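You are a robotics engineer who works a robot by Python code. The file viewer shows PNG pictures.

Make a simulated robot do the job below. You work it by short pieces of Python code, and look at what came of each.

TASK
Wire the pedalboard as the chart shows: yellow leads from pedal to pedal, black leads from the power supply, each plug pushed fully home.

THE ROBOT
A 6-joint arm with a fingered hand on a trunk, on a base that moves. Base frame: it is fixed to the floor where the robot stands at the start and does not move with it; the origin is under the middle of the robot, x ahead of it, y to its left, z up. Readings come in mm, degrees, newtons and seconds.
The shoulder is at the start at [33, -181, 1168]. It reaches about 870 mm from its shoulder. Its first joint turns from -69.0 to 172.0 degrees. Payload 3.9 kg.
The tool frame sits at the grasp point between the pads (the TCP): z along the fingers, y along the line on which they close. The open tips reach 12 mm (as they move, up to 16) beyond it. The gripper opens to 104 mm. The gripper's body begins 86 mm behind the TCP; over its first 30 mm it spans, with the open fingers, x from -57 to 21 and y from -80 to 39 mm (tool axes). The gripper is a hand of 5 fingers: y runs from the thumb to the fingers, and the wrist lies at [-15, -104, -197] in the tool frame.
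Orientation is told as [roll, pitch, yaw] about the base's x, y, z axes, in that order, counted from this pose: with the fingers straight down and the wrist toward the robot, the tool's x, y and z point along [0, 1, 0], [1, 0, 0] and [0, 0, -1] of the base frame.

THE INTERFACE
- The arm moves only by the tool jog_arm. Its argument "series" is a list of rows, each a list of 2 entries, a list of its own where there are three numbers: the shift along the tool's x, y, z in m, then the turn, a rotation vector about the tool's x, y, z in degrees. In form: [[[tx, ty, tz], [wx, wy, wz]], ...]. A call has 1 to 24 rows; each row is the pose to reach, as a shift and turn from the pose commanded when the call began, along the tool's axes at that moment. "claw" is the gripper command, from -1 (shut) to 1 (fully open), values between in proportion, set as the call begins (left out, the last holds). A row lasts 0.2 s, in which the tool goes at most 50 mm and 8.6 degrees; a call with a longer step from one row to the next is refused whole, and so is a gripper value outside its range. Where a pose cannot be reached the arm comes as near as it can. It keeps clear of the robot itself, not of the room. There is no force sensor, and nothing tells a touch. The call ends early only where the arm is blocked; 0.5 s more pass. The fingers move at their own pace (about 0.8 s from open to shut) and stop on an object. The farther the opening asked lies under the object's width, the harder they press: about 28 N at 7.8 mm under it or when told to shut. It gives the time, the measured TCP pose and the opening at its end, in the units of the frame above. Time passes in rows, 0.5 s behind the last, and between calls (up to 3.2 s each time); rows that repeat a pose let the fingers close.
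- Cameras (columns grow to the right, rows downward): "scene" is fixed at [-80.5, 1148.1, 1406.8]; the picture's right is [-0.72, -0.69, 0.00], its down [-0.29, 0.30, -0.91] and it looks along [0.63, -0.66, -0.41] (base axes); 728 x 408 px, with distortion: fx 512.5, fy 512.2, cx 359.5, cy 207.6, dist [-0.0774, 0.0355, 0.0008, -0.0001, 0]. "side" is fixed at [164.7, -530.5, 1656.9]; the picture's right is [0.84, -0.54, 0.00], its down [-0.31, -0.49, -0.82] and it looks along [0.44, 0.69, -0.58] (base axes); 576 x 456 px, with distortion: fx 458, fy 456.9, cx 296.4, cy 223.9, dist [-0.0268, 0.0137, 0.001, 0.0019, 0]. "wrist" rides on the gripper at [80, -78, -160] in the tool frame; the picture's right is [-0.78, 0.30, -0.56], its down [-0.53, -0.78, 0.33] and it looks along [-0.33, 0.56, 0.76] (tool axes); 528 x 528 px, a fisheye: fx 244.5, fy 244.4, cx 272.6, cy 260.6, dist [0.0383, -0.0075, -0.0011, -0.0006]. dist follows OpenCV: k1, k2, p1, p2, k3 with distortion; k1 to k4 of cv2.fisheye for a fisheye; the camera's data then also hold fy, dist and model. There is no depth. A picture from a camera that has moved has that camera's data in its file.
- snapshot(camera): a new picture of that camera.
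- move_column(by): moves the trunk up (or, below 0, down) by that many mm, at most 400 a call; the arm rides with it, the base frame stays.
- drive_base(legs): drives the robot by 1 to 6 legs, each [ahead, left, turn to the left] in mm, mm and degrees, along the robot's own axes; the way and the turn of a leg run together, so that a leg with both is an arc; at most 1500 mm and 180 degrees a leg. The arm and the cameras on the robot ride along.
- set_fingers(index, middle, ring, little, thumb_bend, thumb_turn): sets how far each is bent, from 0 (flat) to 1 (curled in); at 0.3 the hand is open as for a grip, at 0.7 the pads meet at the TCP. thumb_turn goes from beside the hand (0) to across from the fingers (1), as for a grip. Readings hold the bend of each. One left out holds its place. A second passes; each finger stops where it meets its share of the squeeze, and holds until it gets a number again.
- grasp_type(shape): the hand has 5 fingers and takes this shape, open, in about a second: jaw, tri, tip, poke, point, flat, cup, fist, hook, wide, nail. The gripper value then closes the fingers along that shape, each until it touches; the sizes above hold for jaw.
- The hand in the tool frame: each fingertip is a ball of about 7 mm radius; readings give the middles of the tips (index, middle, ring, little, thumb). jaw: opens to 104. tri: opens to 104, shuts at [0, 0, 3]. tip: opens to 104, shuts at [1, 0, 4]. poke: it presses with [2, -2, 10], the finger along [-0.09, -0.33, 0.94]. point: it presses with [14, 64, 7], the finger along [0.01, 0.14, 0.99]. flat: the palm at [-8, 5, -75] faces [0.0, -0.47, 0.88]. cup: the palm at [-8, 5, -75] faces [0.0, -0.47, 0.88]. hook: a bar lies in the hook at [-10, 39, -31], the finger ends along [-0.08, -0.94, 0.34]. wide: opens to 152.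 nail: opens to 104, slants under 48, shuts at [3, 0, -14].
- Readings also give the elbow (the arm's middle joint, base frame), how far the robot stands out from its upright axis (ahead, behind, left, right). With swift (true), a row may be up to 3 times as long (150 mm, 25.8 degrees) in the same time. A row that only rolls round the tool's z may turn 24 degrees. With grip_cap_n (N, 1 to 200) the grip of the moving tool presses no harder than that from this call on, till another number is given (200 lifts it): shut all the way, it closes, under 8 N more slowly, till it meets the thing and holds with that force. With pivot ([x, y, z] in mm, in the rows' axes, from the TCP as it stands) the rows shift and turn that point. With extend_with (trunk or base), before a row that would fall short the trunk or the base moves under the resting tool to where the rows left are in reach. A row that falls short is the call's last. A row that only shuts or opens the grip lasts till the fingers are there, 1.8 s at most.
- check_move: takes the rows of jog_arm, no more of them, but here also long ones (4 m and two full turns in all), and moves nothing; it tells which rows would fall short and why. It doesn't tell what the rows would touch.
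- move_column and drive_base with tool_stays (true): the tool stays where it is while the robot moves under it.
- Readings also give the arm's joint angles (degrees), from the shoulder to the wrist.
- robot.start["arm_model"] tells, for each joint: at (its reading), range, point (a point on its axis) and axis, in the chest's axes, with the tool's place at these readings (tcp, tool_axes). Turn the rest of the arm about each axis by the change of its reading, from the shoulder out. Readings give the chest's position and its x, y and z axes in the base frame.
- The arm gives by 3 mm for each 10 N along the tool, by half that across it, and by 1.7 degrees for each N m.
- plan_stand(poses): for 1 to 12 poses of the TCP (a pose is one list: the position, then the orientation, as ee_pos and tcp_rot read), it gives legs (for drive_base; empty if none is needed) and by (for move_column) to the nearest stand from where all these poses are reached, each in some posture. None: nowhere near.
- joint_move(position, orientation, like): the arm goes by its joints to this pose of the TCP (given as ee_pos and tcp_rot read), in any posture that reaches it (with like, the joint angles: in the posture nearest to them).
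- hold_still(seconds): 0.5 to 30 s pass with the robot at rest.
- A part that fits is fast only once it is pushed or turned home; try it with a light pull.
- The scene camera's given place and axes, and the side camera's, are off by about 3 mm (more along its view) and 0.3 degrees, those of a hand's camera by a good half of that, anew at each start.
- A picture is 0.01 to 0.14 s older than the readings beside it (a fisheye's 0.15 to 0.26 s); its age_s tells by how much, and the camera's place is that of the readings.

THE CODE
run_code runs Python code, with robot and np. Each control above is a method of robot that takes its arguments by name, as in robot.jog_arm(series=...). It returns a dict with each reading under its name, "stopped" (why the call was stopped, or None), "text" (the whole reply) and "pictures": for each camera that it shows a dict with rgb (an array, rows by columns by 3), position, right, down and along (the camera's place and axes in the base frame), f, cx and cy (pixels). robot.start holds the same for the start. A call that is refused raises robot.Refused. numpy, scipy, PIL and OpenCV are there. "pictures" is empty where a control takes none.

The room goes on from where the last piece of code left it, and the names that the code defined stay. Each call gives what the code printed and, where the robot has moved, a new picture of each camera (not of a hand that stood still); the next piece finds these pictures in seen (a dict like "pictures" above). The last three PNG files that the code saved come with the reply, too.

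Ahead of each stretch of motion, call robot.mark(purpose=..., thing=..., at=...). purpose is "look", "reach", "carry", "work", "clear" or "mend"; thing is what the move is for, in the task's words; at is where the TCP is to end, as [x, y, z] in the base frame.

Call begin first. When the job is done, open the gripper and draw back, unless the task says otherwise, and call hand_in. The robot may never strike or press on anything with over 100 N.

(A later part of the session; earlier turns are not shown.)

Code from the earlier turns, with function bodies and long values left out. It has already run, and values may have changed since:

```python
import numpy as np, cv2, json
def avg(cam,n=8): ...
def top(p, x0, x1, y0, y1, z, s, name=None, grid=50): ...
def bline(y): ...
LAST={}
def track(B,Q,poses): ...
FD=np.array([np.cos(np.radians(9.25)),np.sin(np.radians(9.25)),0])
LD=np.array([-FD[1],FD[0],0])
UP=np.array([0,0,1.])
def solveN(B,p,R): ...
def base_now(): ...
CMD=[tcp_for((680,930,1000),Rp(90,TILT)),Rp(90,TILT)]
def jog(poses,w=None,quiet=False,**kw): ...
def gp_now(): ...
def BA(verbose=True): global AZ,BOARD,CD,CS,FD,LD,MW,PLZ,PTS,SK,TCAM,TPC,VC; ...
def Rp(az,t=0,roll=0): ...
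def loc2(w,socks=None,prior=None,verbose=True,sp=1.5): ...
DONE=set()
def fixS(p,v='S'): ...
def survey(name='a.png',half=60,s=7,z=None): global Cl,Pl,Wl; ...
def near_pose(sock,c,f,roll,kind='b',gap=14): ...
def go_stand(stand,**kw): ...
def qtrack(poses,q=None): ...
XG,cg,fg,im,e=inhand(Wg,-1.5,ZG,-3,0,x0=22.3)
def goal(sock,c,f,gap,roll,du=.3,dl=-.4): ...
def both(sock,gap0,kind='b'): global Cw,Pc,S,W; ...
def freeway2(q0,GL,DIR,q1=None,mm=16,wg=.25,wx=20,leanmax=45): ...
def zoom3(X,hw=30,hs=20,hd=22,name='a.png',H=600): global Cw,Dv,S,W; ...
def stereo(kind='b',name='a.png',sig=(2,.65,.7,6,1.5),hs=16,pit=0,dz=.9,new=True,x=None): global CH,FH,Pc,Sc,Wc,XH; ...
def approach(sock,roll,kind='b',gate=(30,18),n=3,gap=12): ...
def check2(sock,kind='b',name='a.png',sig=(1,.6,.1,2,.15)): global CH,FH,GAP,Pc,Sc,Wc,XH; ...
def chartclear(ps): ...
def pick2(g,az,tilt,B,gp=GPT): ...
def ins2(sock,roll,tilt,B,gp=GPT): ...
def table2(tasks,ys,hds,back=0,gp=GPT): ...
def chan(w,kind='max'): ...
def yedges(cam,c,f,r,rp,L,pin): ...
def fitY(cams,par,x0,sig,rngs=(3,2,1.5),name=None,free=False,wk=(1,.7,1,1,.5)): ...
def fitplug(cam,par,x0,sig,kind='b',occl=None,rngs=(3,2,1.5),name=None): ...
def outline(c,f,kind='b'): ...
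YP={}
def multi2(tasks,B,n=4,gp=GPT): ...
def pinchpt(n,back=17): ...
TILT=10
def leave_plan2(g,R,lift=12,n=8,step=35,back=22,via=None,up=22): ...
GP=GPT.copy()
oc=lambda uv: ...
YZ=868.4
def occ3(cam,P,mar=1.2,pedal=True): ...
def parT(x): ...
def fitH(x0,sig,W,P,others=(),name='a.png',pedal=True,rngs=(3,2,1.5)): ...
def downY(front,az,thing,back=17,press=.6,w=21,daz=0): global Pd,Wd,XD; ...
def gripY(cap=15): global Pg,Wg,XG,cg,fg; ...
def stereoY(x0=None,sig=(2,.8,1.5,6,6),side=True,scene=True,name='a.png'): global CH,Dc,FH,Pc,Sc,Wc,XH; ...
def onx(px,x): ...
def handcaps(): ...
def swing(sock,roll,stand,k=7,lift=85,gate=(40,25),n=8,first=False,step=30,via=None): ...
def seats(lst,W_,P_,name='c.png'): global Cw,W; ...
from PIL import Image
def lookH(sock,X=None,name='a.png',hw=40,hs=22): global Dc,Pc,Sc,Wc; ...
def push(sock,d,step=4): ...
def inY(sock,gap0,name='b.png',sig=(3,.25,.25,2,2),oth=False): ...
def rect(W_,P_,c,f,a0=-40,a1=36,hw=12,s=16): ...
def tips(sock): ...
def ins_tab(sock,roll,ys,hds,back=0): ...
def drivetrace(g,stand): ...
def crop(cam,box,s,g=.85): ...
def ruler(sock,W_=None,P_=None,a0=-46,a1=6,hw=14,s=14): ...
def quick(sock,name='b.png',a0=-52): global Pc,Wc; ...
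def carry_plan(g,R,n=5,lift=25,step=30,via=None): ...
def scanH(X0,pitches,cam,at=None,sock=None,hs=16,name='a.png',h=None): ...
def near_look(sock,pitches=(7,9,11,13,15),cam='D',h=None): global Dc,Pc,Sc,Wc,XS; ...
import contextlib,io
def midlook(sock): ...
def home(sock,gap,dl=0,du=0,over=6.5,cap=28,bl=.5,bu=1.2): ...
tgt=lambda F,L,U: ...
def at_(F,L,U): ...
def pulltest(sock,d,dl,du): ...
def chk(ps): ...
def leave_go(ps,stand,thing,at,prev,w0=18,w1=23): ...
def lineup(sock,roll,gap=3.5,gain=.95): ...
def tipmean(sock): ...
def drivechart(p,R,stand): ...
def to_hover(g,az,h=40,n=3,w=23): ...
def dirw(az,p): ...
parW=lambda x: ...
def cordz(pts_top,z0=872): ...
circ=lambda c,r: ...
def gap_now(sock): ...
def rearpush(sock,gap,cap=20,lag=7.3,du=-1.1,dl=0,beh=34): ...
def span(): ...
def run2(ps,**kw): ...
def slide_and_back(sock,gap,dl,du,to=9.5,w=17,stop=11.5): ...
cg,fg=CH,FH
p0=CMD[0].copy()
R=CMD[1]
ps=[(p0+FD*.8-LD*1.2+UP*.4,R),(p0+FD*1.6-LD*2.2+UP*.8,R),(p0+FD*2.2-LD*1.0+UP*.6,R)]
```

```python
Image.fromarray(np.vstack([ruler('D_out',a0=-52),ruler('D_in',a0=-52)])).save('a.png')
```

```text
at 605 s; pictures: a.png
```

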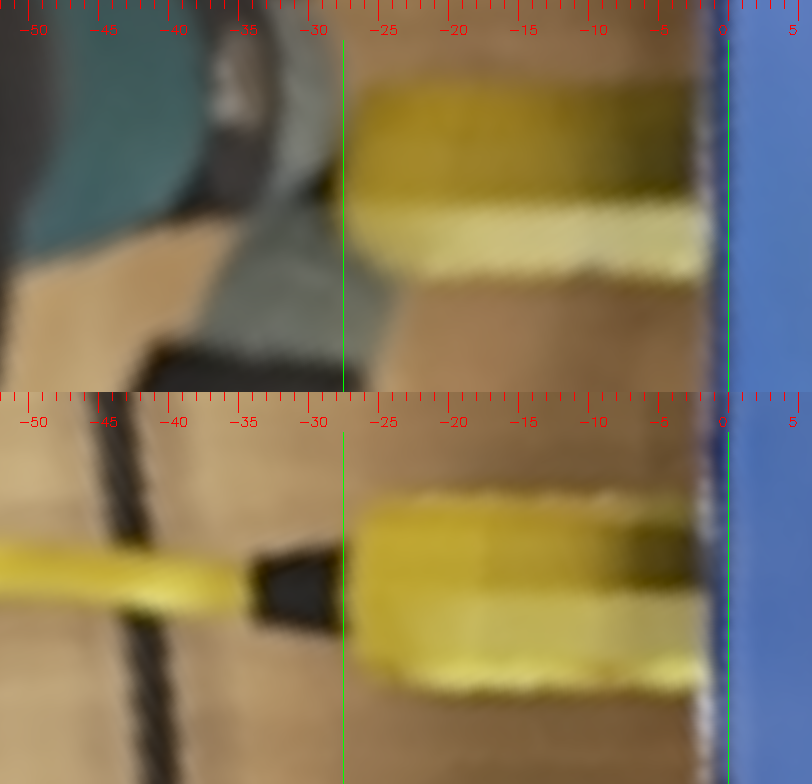

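```python
p0=CMD[0].copy();R=CMD[1]
ps=[(p0+FD*.6-LD*1.3,R),(p0+FD*1.1-LD*.3-UP*.5,R)]
robot.mark(purpose='work',thing='push plug home in D_out',at=[float(v) for v in ps[-1][0]])
jog(ps);quick('D_out');r1=ruler('D_out',a0=-52)
pulltest('D_out',11,-1,-2)
Image.fromarray(np.vstack([r1,ruler('D_out',a0=-52),ruler('D_in',a0=-52)])).save('b.png')
```

```text
t 606.1 stopped None pos [833.3 357.8 906.3] err(F,L,U) [-5.64 -1.02  1.37] rot [-0.14  0.56 -0.16] w 0.1 q [38.2, 11.8, 0.0, 49.4, -24.2, -87.8, 109.1]
loc-read [-0.98 -0.06 -0.01 -0.   -0.29 -0.08] | loc-cmd FLU [-6.39 -1.44  1.69] [-0.14  0.3  -0.24] | socks 0  knobs 5 0.32
i [1.2 4.5 3.1] [-30.72  -7.49   1.78]
t [-4.3 -9.   3.8] [-36.01   6.1    1.24]
chest [ 114.6  443.9 1347.2]
t 606.8 stopped None pos [830.6 357.6 905.5] err(F,L,U) [2.67 0.22 2.57] rot [ 0.09 -0.21 -0.03] w 0.1 q [36.0, 11.8, 0.0, 53.3, -24.1, -88.7, 109.0]
loc-read [ 0.02  0.2  -0.44  0.01 -0.89 -0.2 ] | loc-cmd FLU [ 3.54 -0.37  2.39] [ 0.15 -1.11 -0.22] | socks 0  knobs 5 0.31
i [1.2 4.5 3.1] [-31.71  -7.42   0.53]
t [-3.1 -9.4  3.4] [-35.9    6.51   0.54]
chest [ 119.7  444.8 1347.5]
at 607 s; pictures: scene, wrist, side, b.png
```

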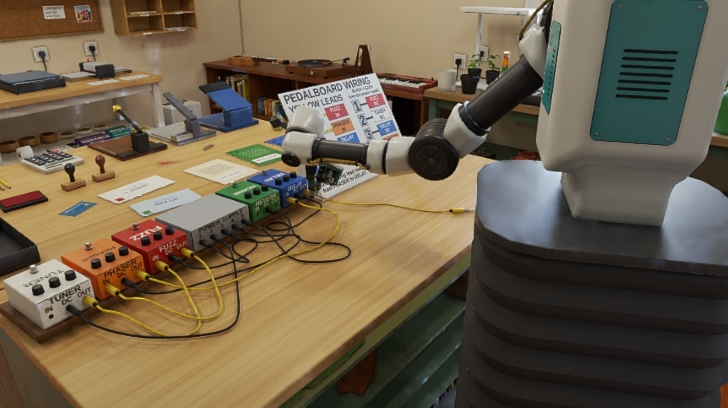

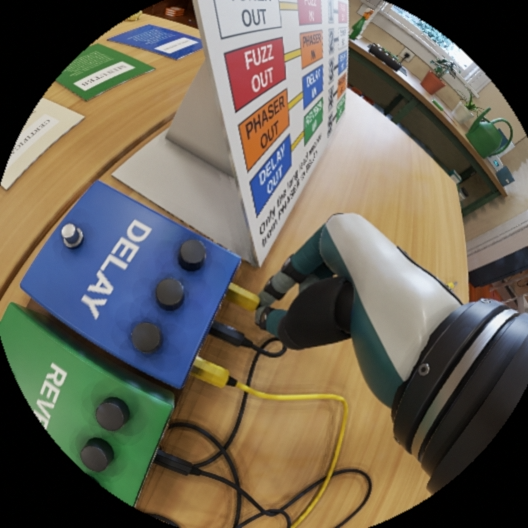

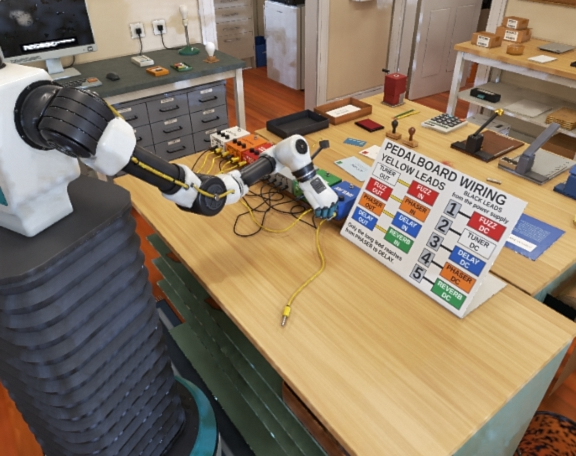

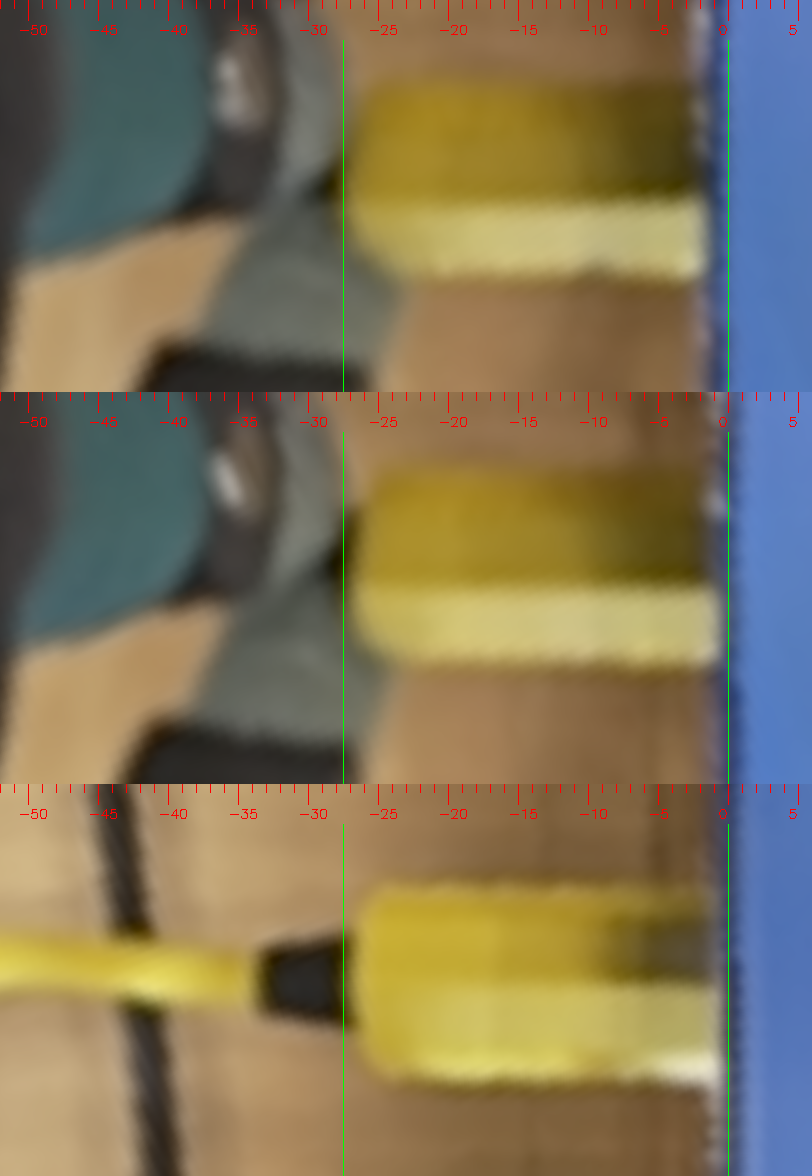

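```python
DONE.add('D_out')
Dc=fixS(avg('side',8),'D');top(Dc,460,660,40,260,YZ,4.5,'a.png',grid=20)
Sc=fixS(avg('scene',8));top(Sc,460,900,60,700,YZ,2,'b.png',grid=50)
```

```text
at 607 s; pictures: a.png, b.png
```

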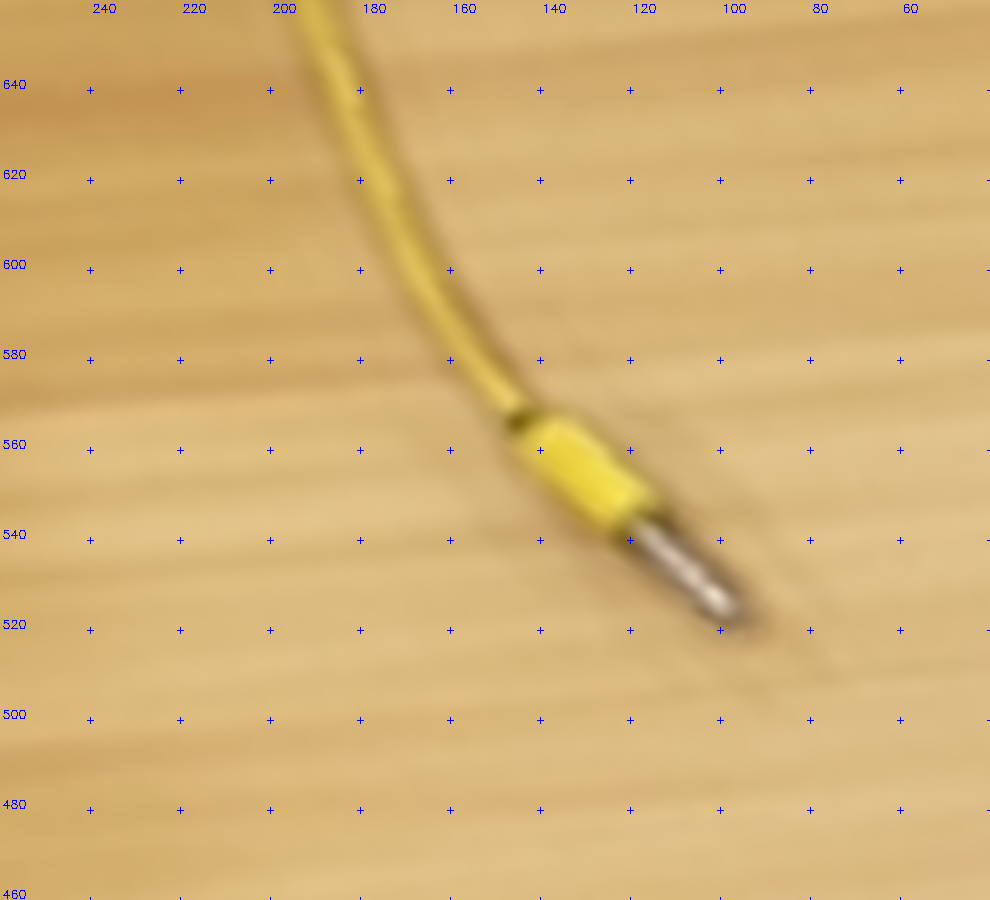

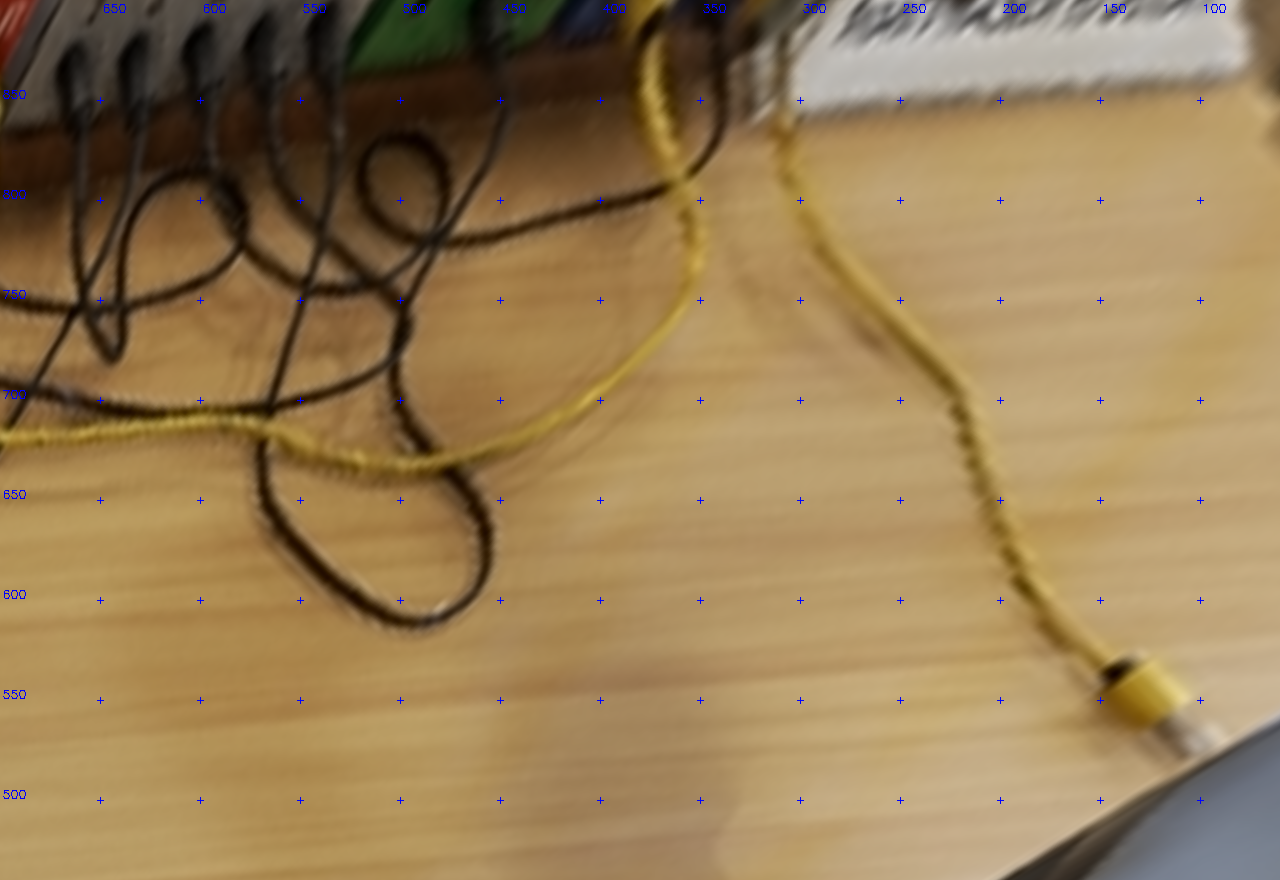

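```python
YP['3a']=np.array([543.5,119,226.]);ga=pinchpt('3a');print(ga)
ys=np.arange(300,751,50);hds=np.arange(15,71,5)
for bk in (0,50,100):
    table2([(tuple(ga.round()),226,10),('R_in',-2,12)],ys,hds,back=bk)
```

```text
[555.31 131.23 868.4 ]
[((np.float64(555.0), np.float64(131.0), np.float64(868.0)), 226, 10), ('R_in', -2, 12)]
      15 20 25 30 35 40 45 50 55 60 65 70 |  15 20 25 30 35 40 45 50 55 60 65 70
 300   .  .  .  9 19  .  .  .  .  .  .  . |   .  .  .  .  .  .  .  .  .  .  0  .
 350   .  .  4 15 10  .  .  .  .  .  .  . |   .  .  .  .  .  .  .  .  4  1  .  .
 400   .  .  7 17  .  .  .  .  .  .  .  . |   .  .  .  .  .  .  9  6  2  .  .  .
 450   .  .  9 12  .  .  .  .  .  .  .  . |   .  .  .  .  2 11  8  4  1  .  .  .
 500   .  .  9 10  .  .  .  .  .  .  .  . |   .  .  . 12 14 10  7  3  0  .  .  0
 550   .  .  7 11  .  .  .  .  .  .  .  . |   .  . 14 17 13  9  6  2  0  .  3  .
 600   .  .  4 11  8  .  .  .  .  .  .  . |   . 13 20 16 13  9  6  3  2  6  .  .
 650   .  .  .  .  .  .  .  .  .  .  .  . |   7 21 20 17 13 10  7  6  9  .  .  .
 700   .  .  .  .  .  .  .  .  .  .  .  . |  14 24 21 17 14 11 10 13  .  .  .  .
 750   .  .  .  .  .  .  .  .  .  .  .  . |  16 25 22 19 16 15 17  2  .  .  .  .
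[((np.float64(555.0), np.float64(131.0), np.float64(868.0)), 226, 10), ('R_in', -2, 12)]
      15 20 25 30 35 40 45 50 55 60 65 70 |  15 20 25 30 35 40 45 50 55 60 65 70
 300   .  .  .  3 13 17  .  .  .  .  .  . |   .  .  .  .  .  .  .  .  .  .  .  .
 350   .  .  .  6 17  9  .  .  .  .  .  . |   .  .  .  .  .  .  .  .  .  .  .  1
 400   .  .  .  8 17  .  .  .  .  .  .  . |   .  .  .  .  .  .  .  .  .  5  2  .
 450   .  .  .  8 14  .  .  .  .  .  .  . |   .  .  .  .  .  .  .  9  6  3  1  0
 500   .  .  .  7 13  .  .  .  .  .  .  . |   .  .  .  .  .  . 12  9  5  3  2  5
 550   .  .  .  4 11  9  .  .  .  .  .  . |   .  .  .  .  . 14 12  8  6  4  7  0
 600   .  .  .  .  .  .  .  .  .  .  .  . |   .  .  .  . 12 15 12  9  8  9  6  .
 650   .  .  .  .  .  .  .  .  .  .  .  . |   .  .  .  2 19 16 13 11 12 12  .  .
 700   .  .  .  .  .  .  .  .  .  .  .  . |   .  .  . 10 20 17 16 16 16  .  .  .
 750   .  .  .  .  .  .  .  .  .  .  .  . |   .  .  . 11 20 20 20 20  .  .  .  .
[((np.float64(555.0), np.float64(131.0), np.float64(868.0)), 226, 10), ('R_in', -2, 12)]
      15 20 25 30 35 40 45 50 55 60 65 70 |  15 20 25 30 35 40 45 50 55 60 65 70
 300   .  .  .  .  5 14 16  .  .  .  .  . |   .  .  .  .  .  .  .  .  .  .  .  .
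 350   .  .  .  .  7 16 10  .  .  .  .  . |   .  .  .  .  .  .  .  .  .  .  .  .
 400   .  .  .  .  7 16  7  .  .  .  .  . |   .  .  .  .  .  .  .  .  .  .  .  .
 450   .  .  .  .  6 14  8  .  .  .  .  . |   .  .  .  .  .  .  .  .  .  .  .  7
 500   .  .  .  .  4 10 10  7  .  .  .  . |   .  .  .  .  .  .  .  .  .  5  8  9
 550   .  .  .  .  .  .  .  .  .  .  .  . |   .  .  .  .  .  .  .  .  6 11 11 17
 600   .  .  .  .  .  .  .  .  .  .  .  . |   .  .  .  .  .  .  .  . 14 14 18  .
 650   .  .  .  .  .  .  .  .  .  .  .  . |   .  .  .  .  .  .  .  8 16 19  5  .
 700   .  .  .  .  .  .  .  .  .  .  .  . |   .  .  .  .  .  .  .  9 15 13  .  .
 750   .  .  .  .  .  .  .  .  .  .  .  . |   .  .  .  .  .  .  .  3 12  .  .  .
at 607 s; pictures: none, as the robot has not moved
```

```python
b=base_now();print(b)
B=np.array([[b[0],b[1],b[2],170]]);Q,s=pick2(ga,226,10,B);print(Q.round(),s)
gv=ga+UP*42
ps=leave_plan2(gv,Rp(226,TILT),lift=55,n=10,back=30)
chk(ps);print(chartclear(ps));print([ (q.round().astype(int).tolist(),round(float(s_))) for q,s_ in qtrack(ps)][::2])
```

```text
[140.9 461.9  31. ]
[[ -19.   65.    0.   86.   99.  -91. -112.]] [8.92]
   [786. 325. 948.] FLU [ -84. -300.   46.] az 29 lean 11 xz 0.08
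   [769. 305. 961.] FLU [-103. -317.   60.] az 53 lean 15 xz -0.01
   [744. 285. 971.] FLU [-132. -333.   70.] az 79 lean 21 xz -0.07
   [714. 263. 977.] FLU [-164. -350.   75.] az 106 lean 27 xz -0.09
   [686. 239. 977.] FLU [-197. -369.   75.] az 132 lean 33 xz -0.03
   [659. 215. 972.] FLU [-227. -389.   70.] az 156 lean 35 xz 0.09
   [633. 191. 962.] FLU [-256. -408.   60.] az 178 lean 33 xz 0.22
   [608. 170. 947.] FLU [-285. -425.   45.] az 198 lean 27 xz 0.3
   [581. 149. 928.] FLU [-314. -441.   27.] az 214 lean 19 xz 0.28
   [555. 131. 910.] FLU [-343. -455.    9.] az 226 lean 10 xz 0.17
36 (array([ -27.,   78.,    0.,   91.,  111.,  -84., -111.]), np.float64(13.9)) 14.026699595121999
every row is in reach
[36, 36, 42, 49, 56, 72, 89, 87, 84, 81, 80, 81, 82, 86, 90, 95, 100, 106, 113, 121, 124, 128, 134, 140, 148, 157, 168, 180, 193, 207, 222, 239, 242, 243, 246, 247]
[([36, 12, 0, 54, -24, -89, 109], 26), ([35, 12, 0, 56, -24, -91, 108], 24), ([33, 12, 0, 62, -23, -94, 107], 21), ([28, 12, 0, 73, -23, -100, 105], 15), ([25, 17, 0, 79, -15, -100, 93], 15), ([23, 23, 0, 84, -4, -100, 78], 15), ([21, 28, 0, 89, 6, -100, 64], 15), ([18, 33, 0, 93, 15, -100, 51], 15), ([15, 38, 0, 96, 24, -100, 38], 15), ([13, 42, 0, 98, 33, -100, 25], 15), ([10, 47, 0, 100, 42, -100, 13], 15), ([7, 51, 0, 102, 50, -99, -1], 16), ([3, 55, 0, 102, 60, -98, -14], 17), ([0, 60, 0, 102, 68, -97, -29], 18), ([-4, 64, 0, 102, 77, -95, -44], 19), ([-10, 69, 0, 100, 87, -92, -62], 17), ([-17, 73, 0, 97, 97, -88, -82], 16), ([-25, 78, 0, 92, 109, -84, -105], 14)]
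at 607 s; pictures: scene, wrist, side
```

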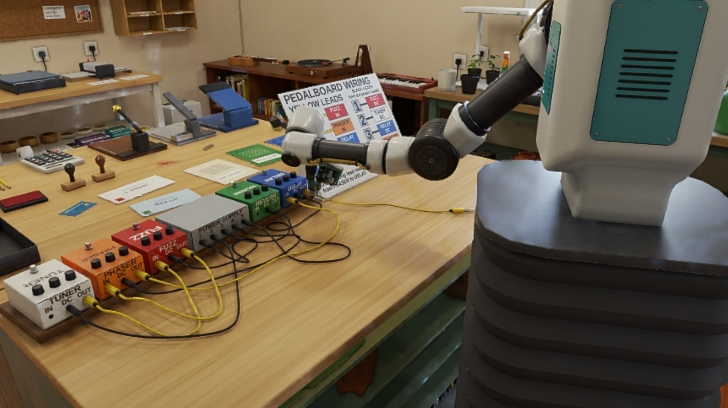

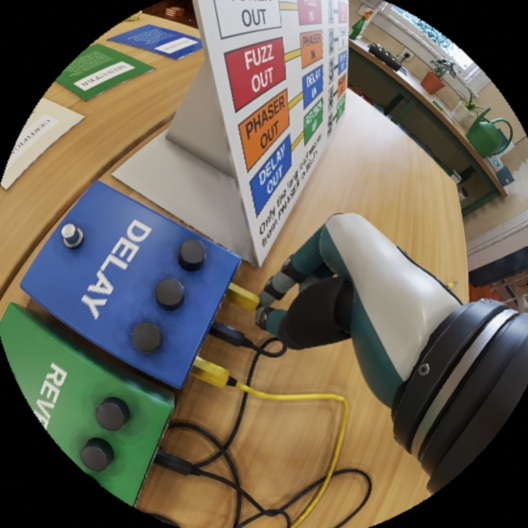

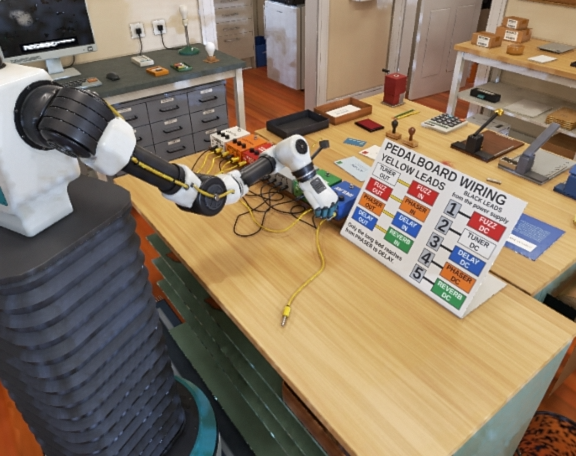

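```python
leave_go(ps,None,'free end of the last yellow lead',ga,'yellow plug in delay out')
survey(z=YZ);print(gp_now())
```

```text
21 (array([ -27.,   78.,    0.,   91.,  111.,  -84., -110.]), np.float64(13.7))
t 615.6 stopped None pos [558.9 130.6 915.3] err(F,L,U) [ 2.1  -2.2   1.13] rot [ 0.43 -0.27  0.2 ] w 23.0 q [-29.3, 81.8, 0.0, 91.4, 115.0, -81.5, -111.7]
loc-read [0. 0. 0. 0. 0. 0.] | loc-cmd FLU [ 1.92 -1.88  1.27] [ 0.4  -0.29  0.21] | socks 0  knobs 0 
[555.31 131.23 910.4 ]
at 616 s; pictures: scene, wrist, side, a.png
```

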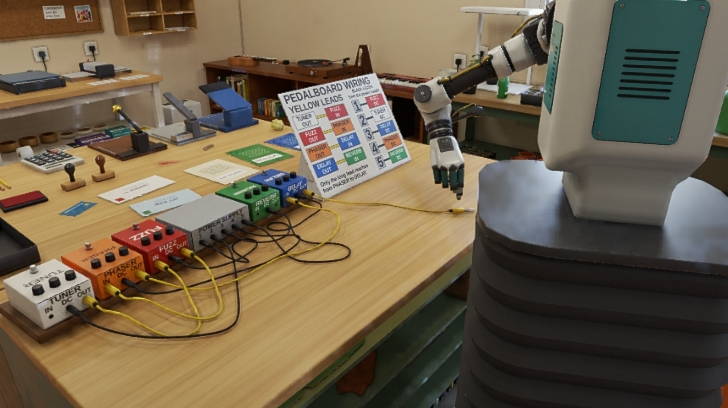

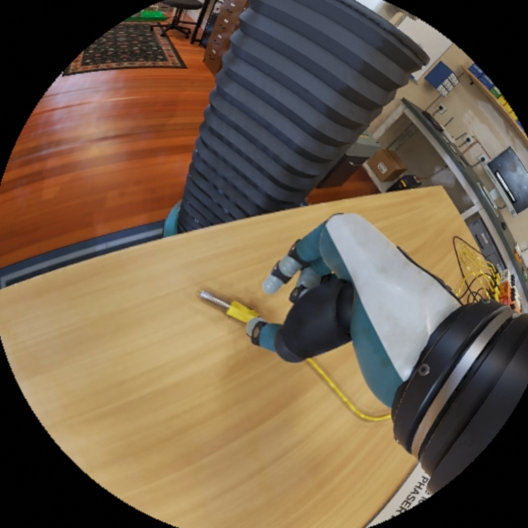

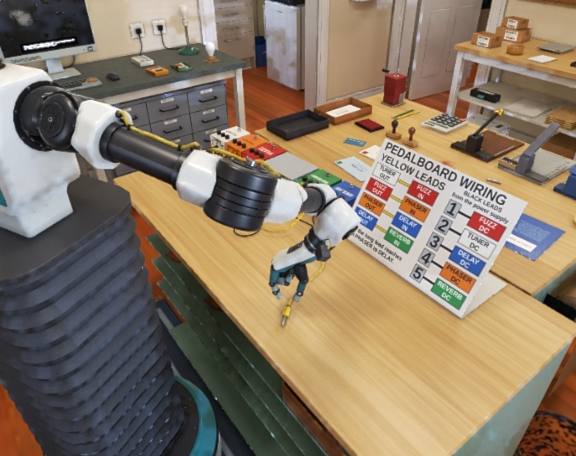

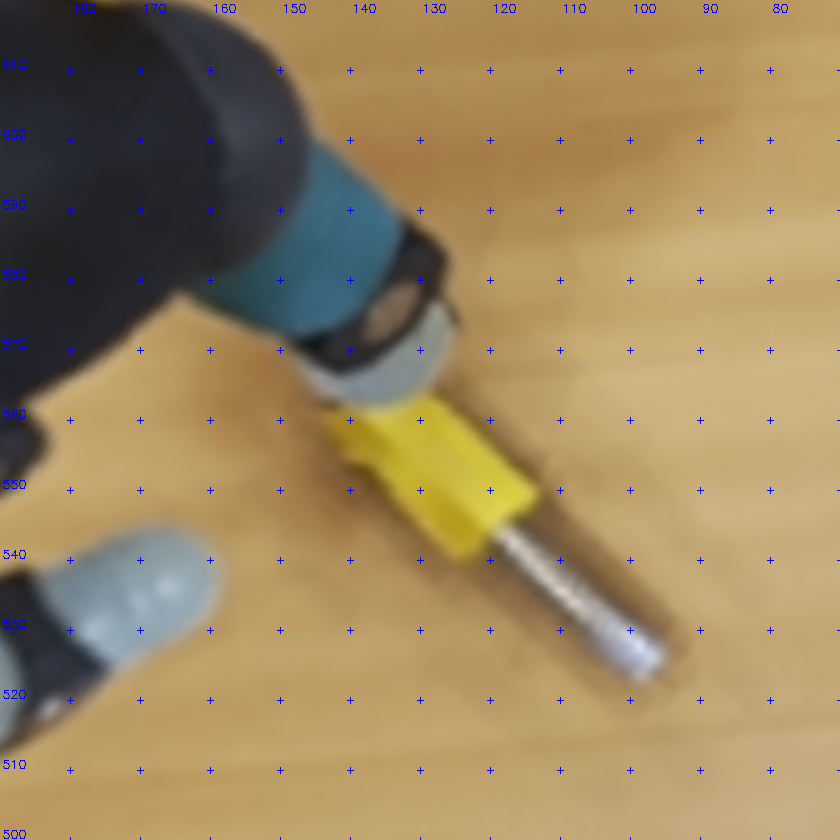

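```python
downY((544.5,119),226,'last yellow plug, for reverb in',back=17.5,press=1.6,w=23)
```

```text
on table [544.55 118.27 226.63] 0.21
6 (array([ -17.,   65.,    0.,   87.,   97.,  -93., -109.]), np.float64(15.0))
t 617.1 stopped None pos [556.5 133.5 872.3] err(F,L,U) [ 1.22 -0.81  2.41] rot [ 0.11 -0.02  0.19] w 23.1 q [-17.0, 64.9, 0.0, 86.2, 97.1, -93.8, -109.9]
loc-read [0. 0. 0. 0. 0. 0.] | loc-cmd FLU [ 1.66 -0.52  3.22] [ 0.02 -0.07  0.16] | socks 0  knobs 0 
d,y,h,yaw,pitch [17.98 -1.4   0.95  0.09 10.    6.75  3.05] 0.22
[[0.8, 18.1, 4.1], [-7.8, -3.0, -47.7], [-25.1, -7.3, -54.8], [-36.7, -9.3, -62.7], [0.7, -20.3, 3.2]] [555.71 132.61 869.36]
at 617 s; pictures: scene, wrist, side, b.png, a.png
```

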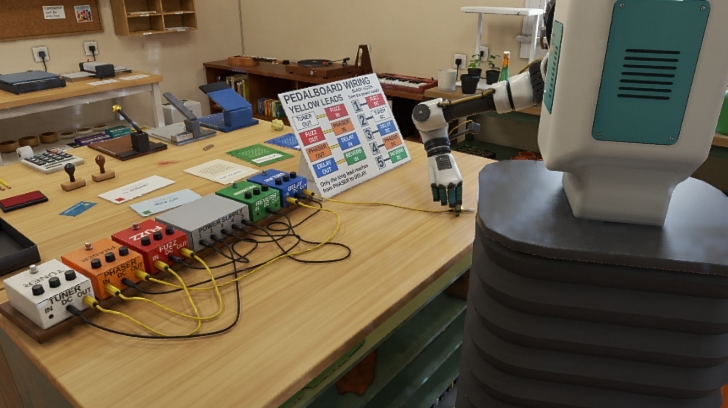

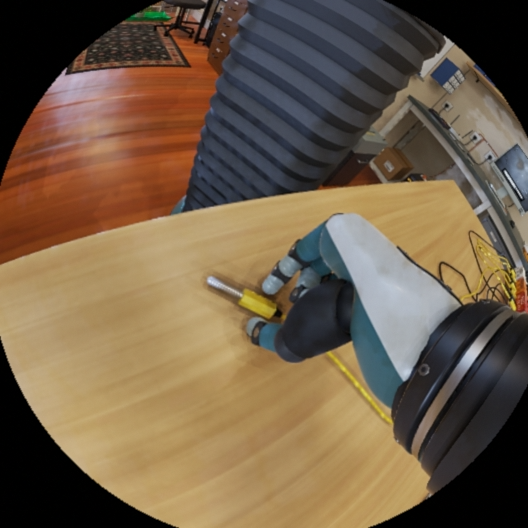

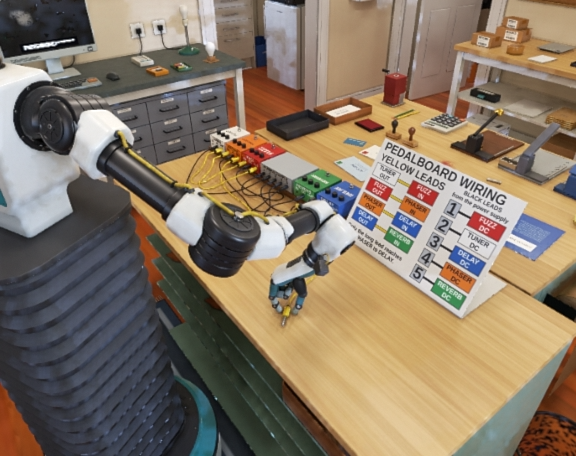

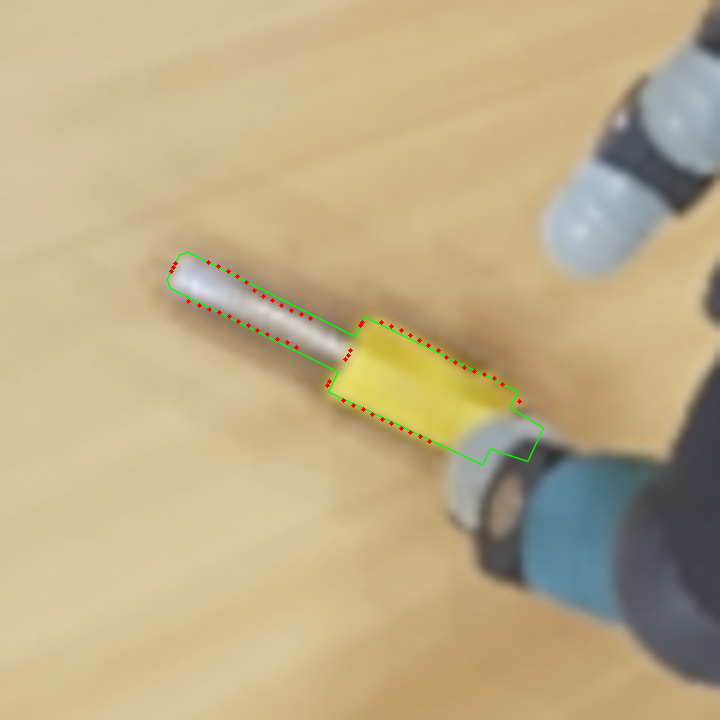

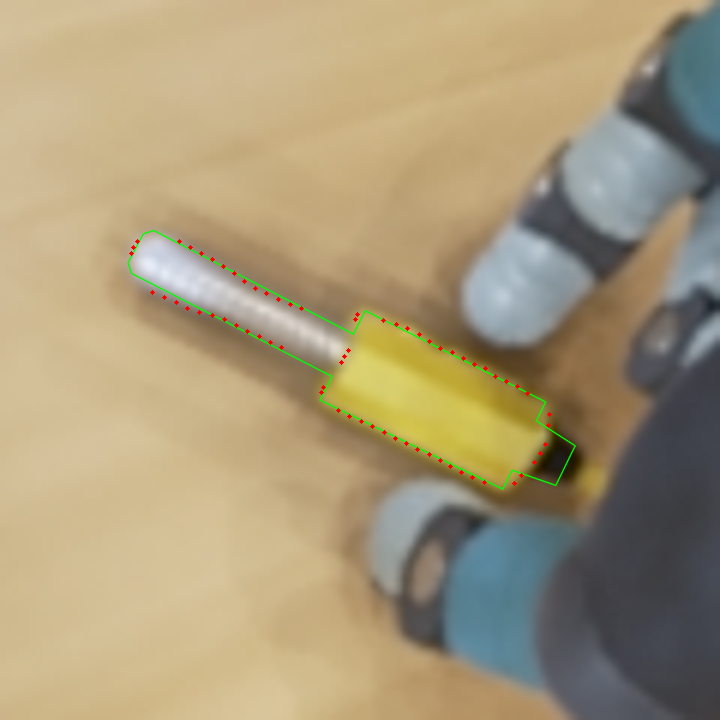

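```python
gripY(15);print(span())
for y,h in [(525,30),(550,28),(575,27),(600,25)]:
    gn,Rn_=near_pose('R_in',cg,fg,-2,'y',12);pe,Re=goal('R_in',cg,fg,-6,-2)
    B=np.array([[bline(y),y,h,170]],float);Q,s=solveN(B,pe,Re);Q1,s1=track(B,Q,[(gn-Rn_@GP,Rn_)]);Q2,s2=track(B,Q1,[(gn-14*FD+16*UP-Rn_@GP,Rn_)]);print(y,h,s.round(),s1.round(),s2.round(),Q[0].round())
```

```text
t 618.2 stopped None pos [556.9 133.  872.4] err(F,L,U) [ 1.54 -1.36  2.51] rot [-0.17 -0.16  0.19] w 8.5 q [-17.2, 65.1, 0.0, 86.3, 97.1, -93.6, -109.9]
[[0.5, 8.2, 4.5], [1.0, -13.9, 2.5]]
loc-read [0. 0. 0. 0. 0. 0.] | loc-cmd FLU [ 1.28 -1.42  2.41] [-0.21 -0.21  0.2 ] | socks 0  knobs 0 
d,y,h,yaw,pitch [17.47 -2.72  0.96  0.37 10.    6.61  2.59] 0.12
22.1959455757127
525 30 [18.] [20.] [18.] [ 50.  -1.   0.  26. -40. -84. 122.]
550 28 [20.] [21.] [19.] [ 49.  -1.   0.  28. -40. -83. 120.]
575 27 [23.] [22.] [19.] [ 48.   1.   0.  31. -40. -83. 117.]
600 25 [23.] [23.] [21.] [ 47.   1.   0.  31. -40. -82. 115.]
at 618 s; pictures: scene, wrist, side, a.png
```

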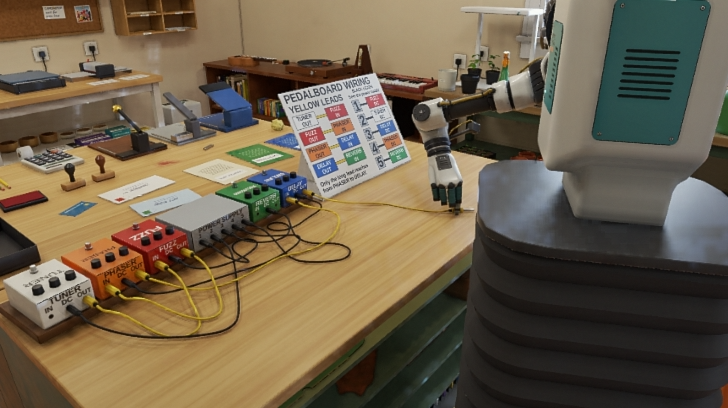

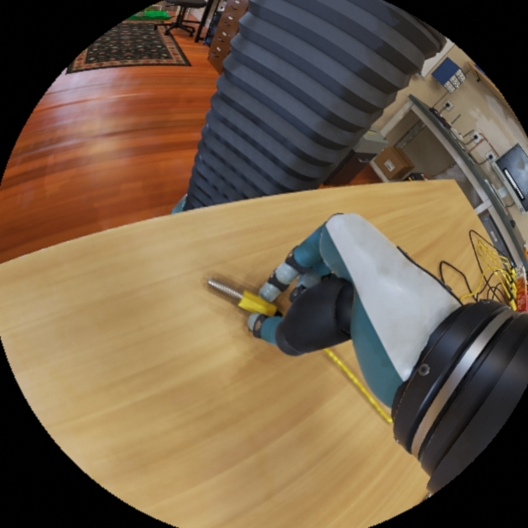

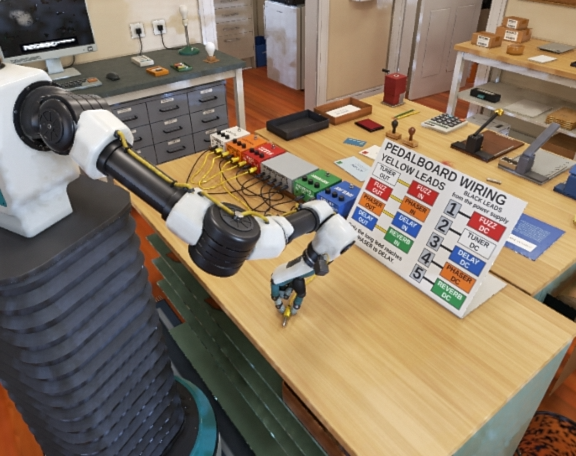

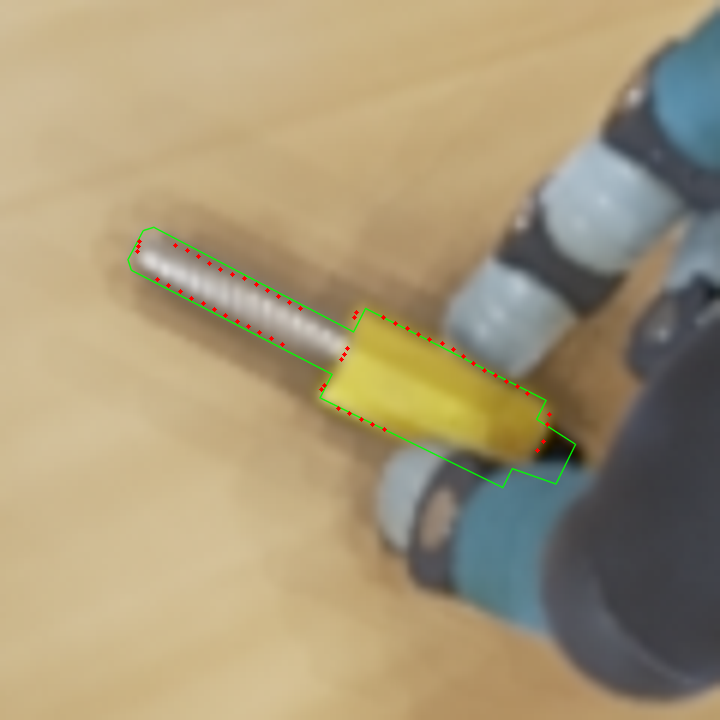

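```python
stand=(bline(585),585,27)
ps,at=swing('R_in',-2,stand,k=7,lift=42,gate=(45,35),first=True,via=(600,320,915))
chk(ps);print(drivetrace(ps[-1][0]+ps[-1][1]@GP,stand),drivechart(*ps[-1],stand))
anc=SK['D_out']-34*FD;print([int(np.linalg.norm(p+R@GP-anc)) for p,R in ps])
```

```text
[  27.66   -1.55    0.     73.37  -42.6  -101.86  102.48] 13.13604928860994
   [580. 172. 907.] FLU [-311. -419.    5.] az 213 lean 21 xz 0.29
   [610. 214. 928.] FLU [-276. -382.   26.] az 191 lean 30 xz 0.24
   [638. 259. 944.] FLU [-241. -342.   43.] az 165 lean 32 xz 0.08
   [668. 302. 954.] FLU [-204. -304.   52.] az 134 lean 28 xz -0.06
   [701. 340. 957.] FLU [-165. -272.   56.] az 100 lean 21 xz -0.07
   [731. 370. 954.] FLU [-131. -247.   52.] az 66 lean 14 xz -0.02
   [748. 396. 945.] FLU [-110. -224.   43.] az 36 lean 8 xz 0.05
   [747. 428. 938.] FLU [-106. -193.   36.] az 14 lean 10 xz 0.17
28 (array([  24.,    8.,    0.,   86.,  -22., -102.,   76.]), np.float64(12.9)) chart 129
after drive [733.81 477.86 944.54] [-110.58 -141.32   42.9 ]
every row is in reach
[[-110.0, -224.0, 43.0], [-110.0, -208.0, 43.0], [-110.0, -191.0, 43.0], [-110.0, -175.0, 43.0], [-110.0, -158.0, 43.0], [-111.0, -141.0, 43.0]] 156
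[359, 358, 358, 347, 326, 306, 289, 271, 256, 243, 230, 218, 206, 196, 185, 175, 166, 156, 147, 139, 131, 124, 117, 111, 107, 103, 100, 99]
at 618 s; pictures: scene, wrist, side
```

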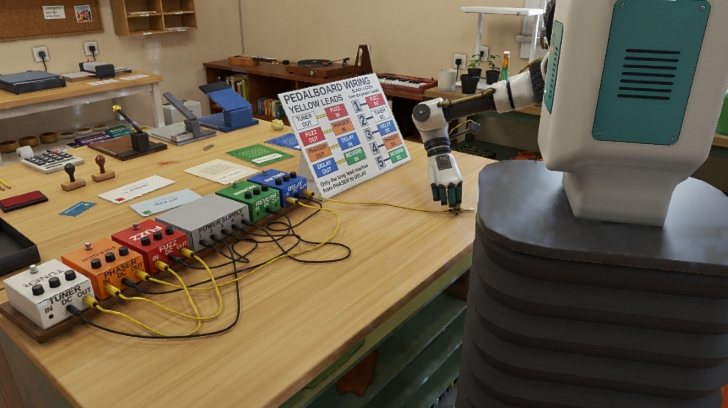

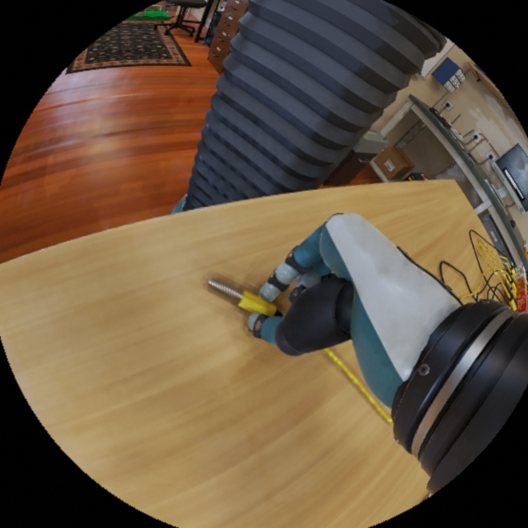

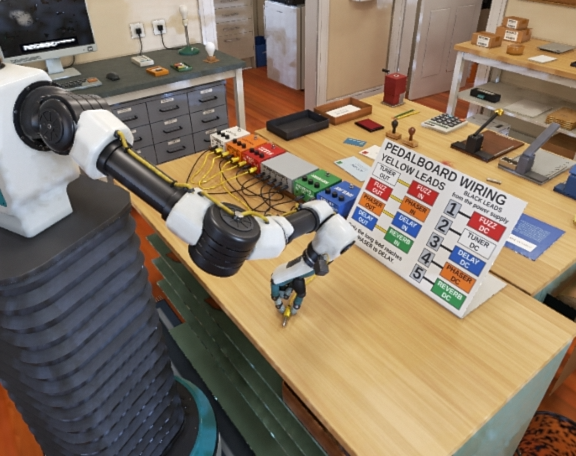

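```python
robot.mark(purpose='carry',thing='yellow plug to reverb in',at=[float(v) for v in at])
r=run2(ps);print(np.array(LAST['fingertips'])[[0,4]].tolist());assert span()>17 and not r['stopped']
go_stand(stand);print(span(),np.array(LAST['fingertips'])[[0,4]].tolist())
Wc=avg('wrist',6);Pc=loc2(Wc);XH,CH,FH=fitH(XG,(2,2,1,8,3),Wc,Pc)
```

```text
span 23.520416662976018 [[1.1, 10.9, 4.7], [0.2, -12.5, 2.5]]
14 (array([  23.,    9.,    0.,   86.,  -22., -101.,   77.]), np.float64(13.6))
t 624.6 stopped None pos [749.5 394.2 950.2] err(F,L,U) [ 2.01 -0.94  1.75] rot [-0.12 -0.13 -0.1 ] w 10.4 q [23.6, 8.7, 0.0, 85.5, -21.7, -101.0, 76.7]
span 23.318233209229206
[[0.6, 9.6, 3.6], [0.8, -13.7, 2.7]]
{'time': 626.5, 'stopped': None, 'ee_pos': [734.7, 476.5, 949.8], 'tcp_rot': [2.9, 7.4, -57.2], 'width': 10.4, 'joint angles': [23.5, 8.8, 0.0, 85.5, -21.3, -101.0, 76.7], 'robot x, y, heading': [128.8, 585.8, 27.1]}
cmd-read [-1.61  0.71 -0.45]
23.318233209229206 [[0.6, 9.6, 3.6], [0.8, -13.7, 2.7]]
loc-read [-0.93  2.06  0.44 -0.1  -0.08 -0.09] | loc-cmd FLU [1.15 1.17 1.05] [-0.02 -0.02 -0.12] | socks 1 0.03 knobs 6 0.11
d,y,h,yaw,pitch [18.13 -1.87 -0.13  4.03 12.08  6.23  3.14] 0.25
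at 627 s; pictures: scene, wrist, side, a.png
```

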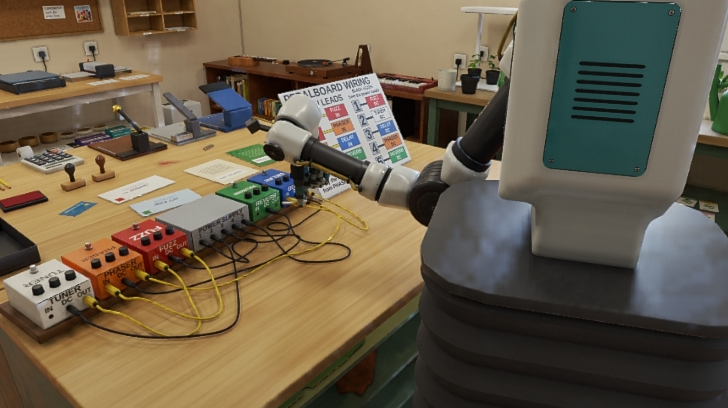

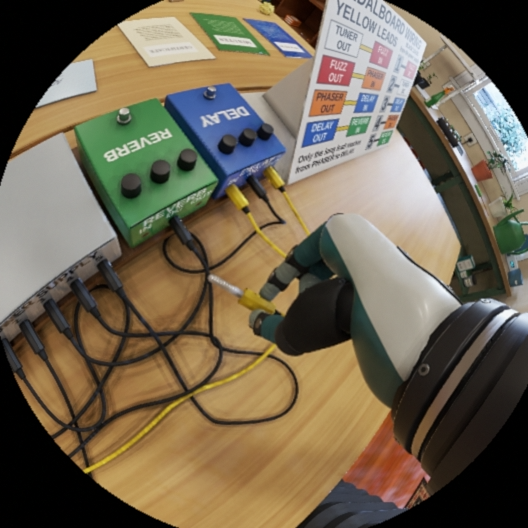

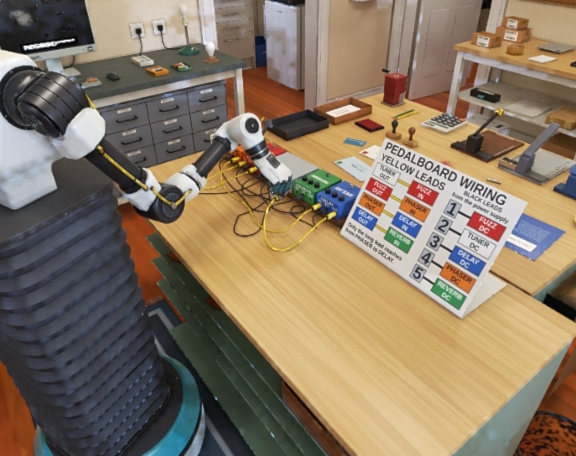

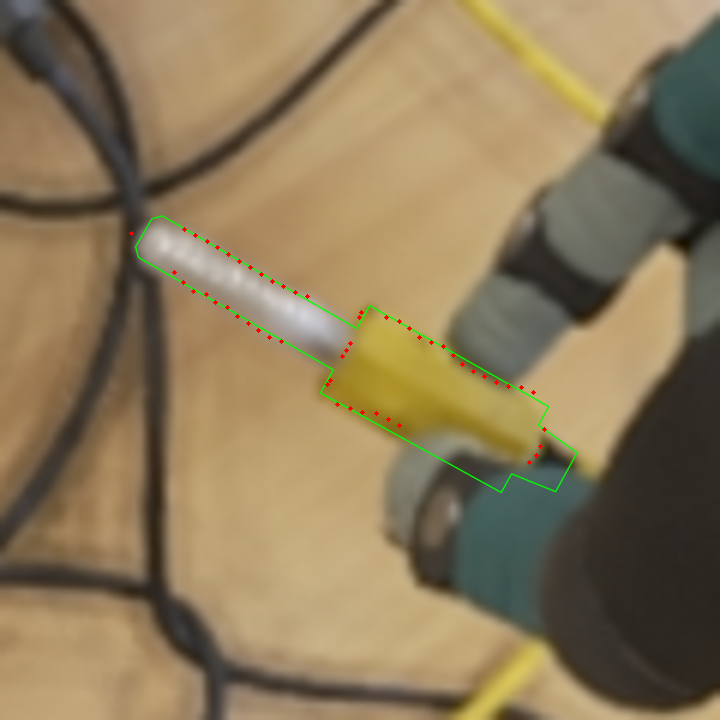

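```python
Sc=fixS(avg('scene',10));Dc=fixS(avg('side',10),'D')
XS=scanH(XH,(6,9,12,15,18),Sc,None,hs=18,name='a.png',h=.3)
with contextlib.redirect_stdout(io.StringIO()): scanH(XH,(6,9,12,15,18),Dc,None,hs=16,name='b.png',h=.3)
cg,fg=CH,FH
ps=approach('R_in',-2,kind='y',gate=(14,18),n=2,gap=9)
```

```text
[18.55 -1.81  0.3   1.4   6.    6.29  3.06] 0.303
[18.29 -1.75  0.3   2.71  9.    6.27  3.1 ] 0.22
[18.03 -1.7   0.3   4.03 12.    6.25  3.14] 0.245
[17.83 -1.7   0.3   5.54 15.    6.25  3.16] 0.269
[17.6  -1.69  0.3   7.06 18.    6.23  3.18] 0.285
   [754. 493. 932.] FLU [ -88. -130.   30.] az 21 lean 7 xz 0.12
   [767. 515. 919.] FLU [ -72. -110.   17.] az 14 lean 12 xz 0.21
   [781. 518. 901.] FLU [ -58. -110.   -1.] az 14 lean 12 xz 0.21
(array([ 33.,   0.,   0.,  57., -40., -89., 108.]), np.float64(15.3)) [(array([ 43.38,   1.68,   0.  ,  38.29, -39.88, -82.15, 112.36]), np.float64(24.67500547157109))]
at 627 s; pictures: a.png, b.png
```

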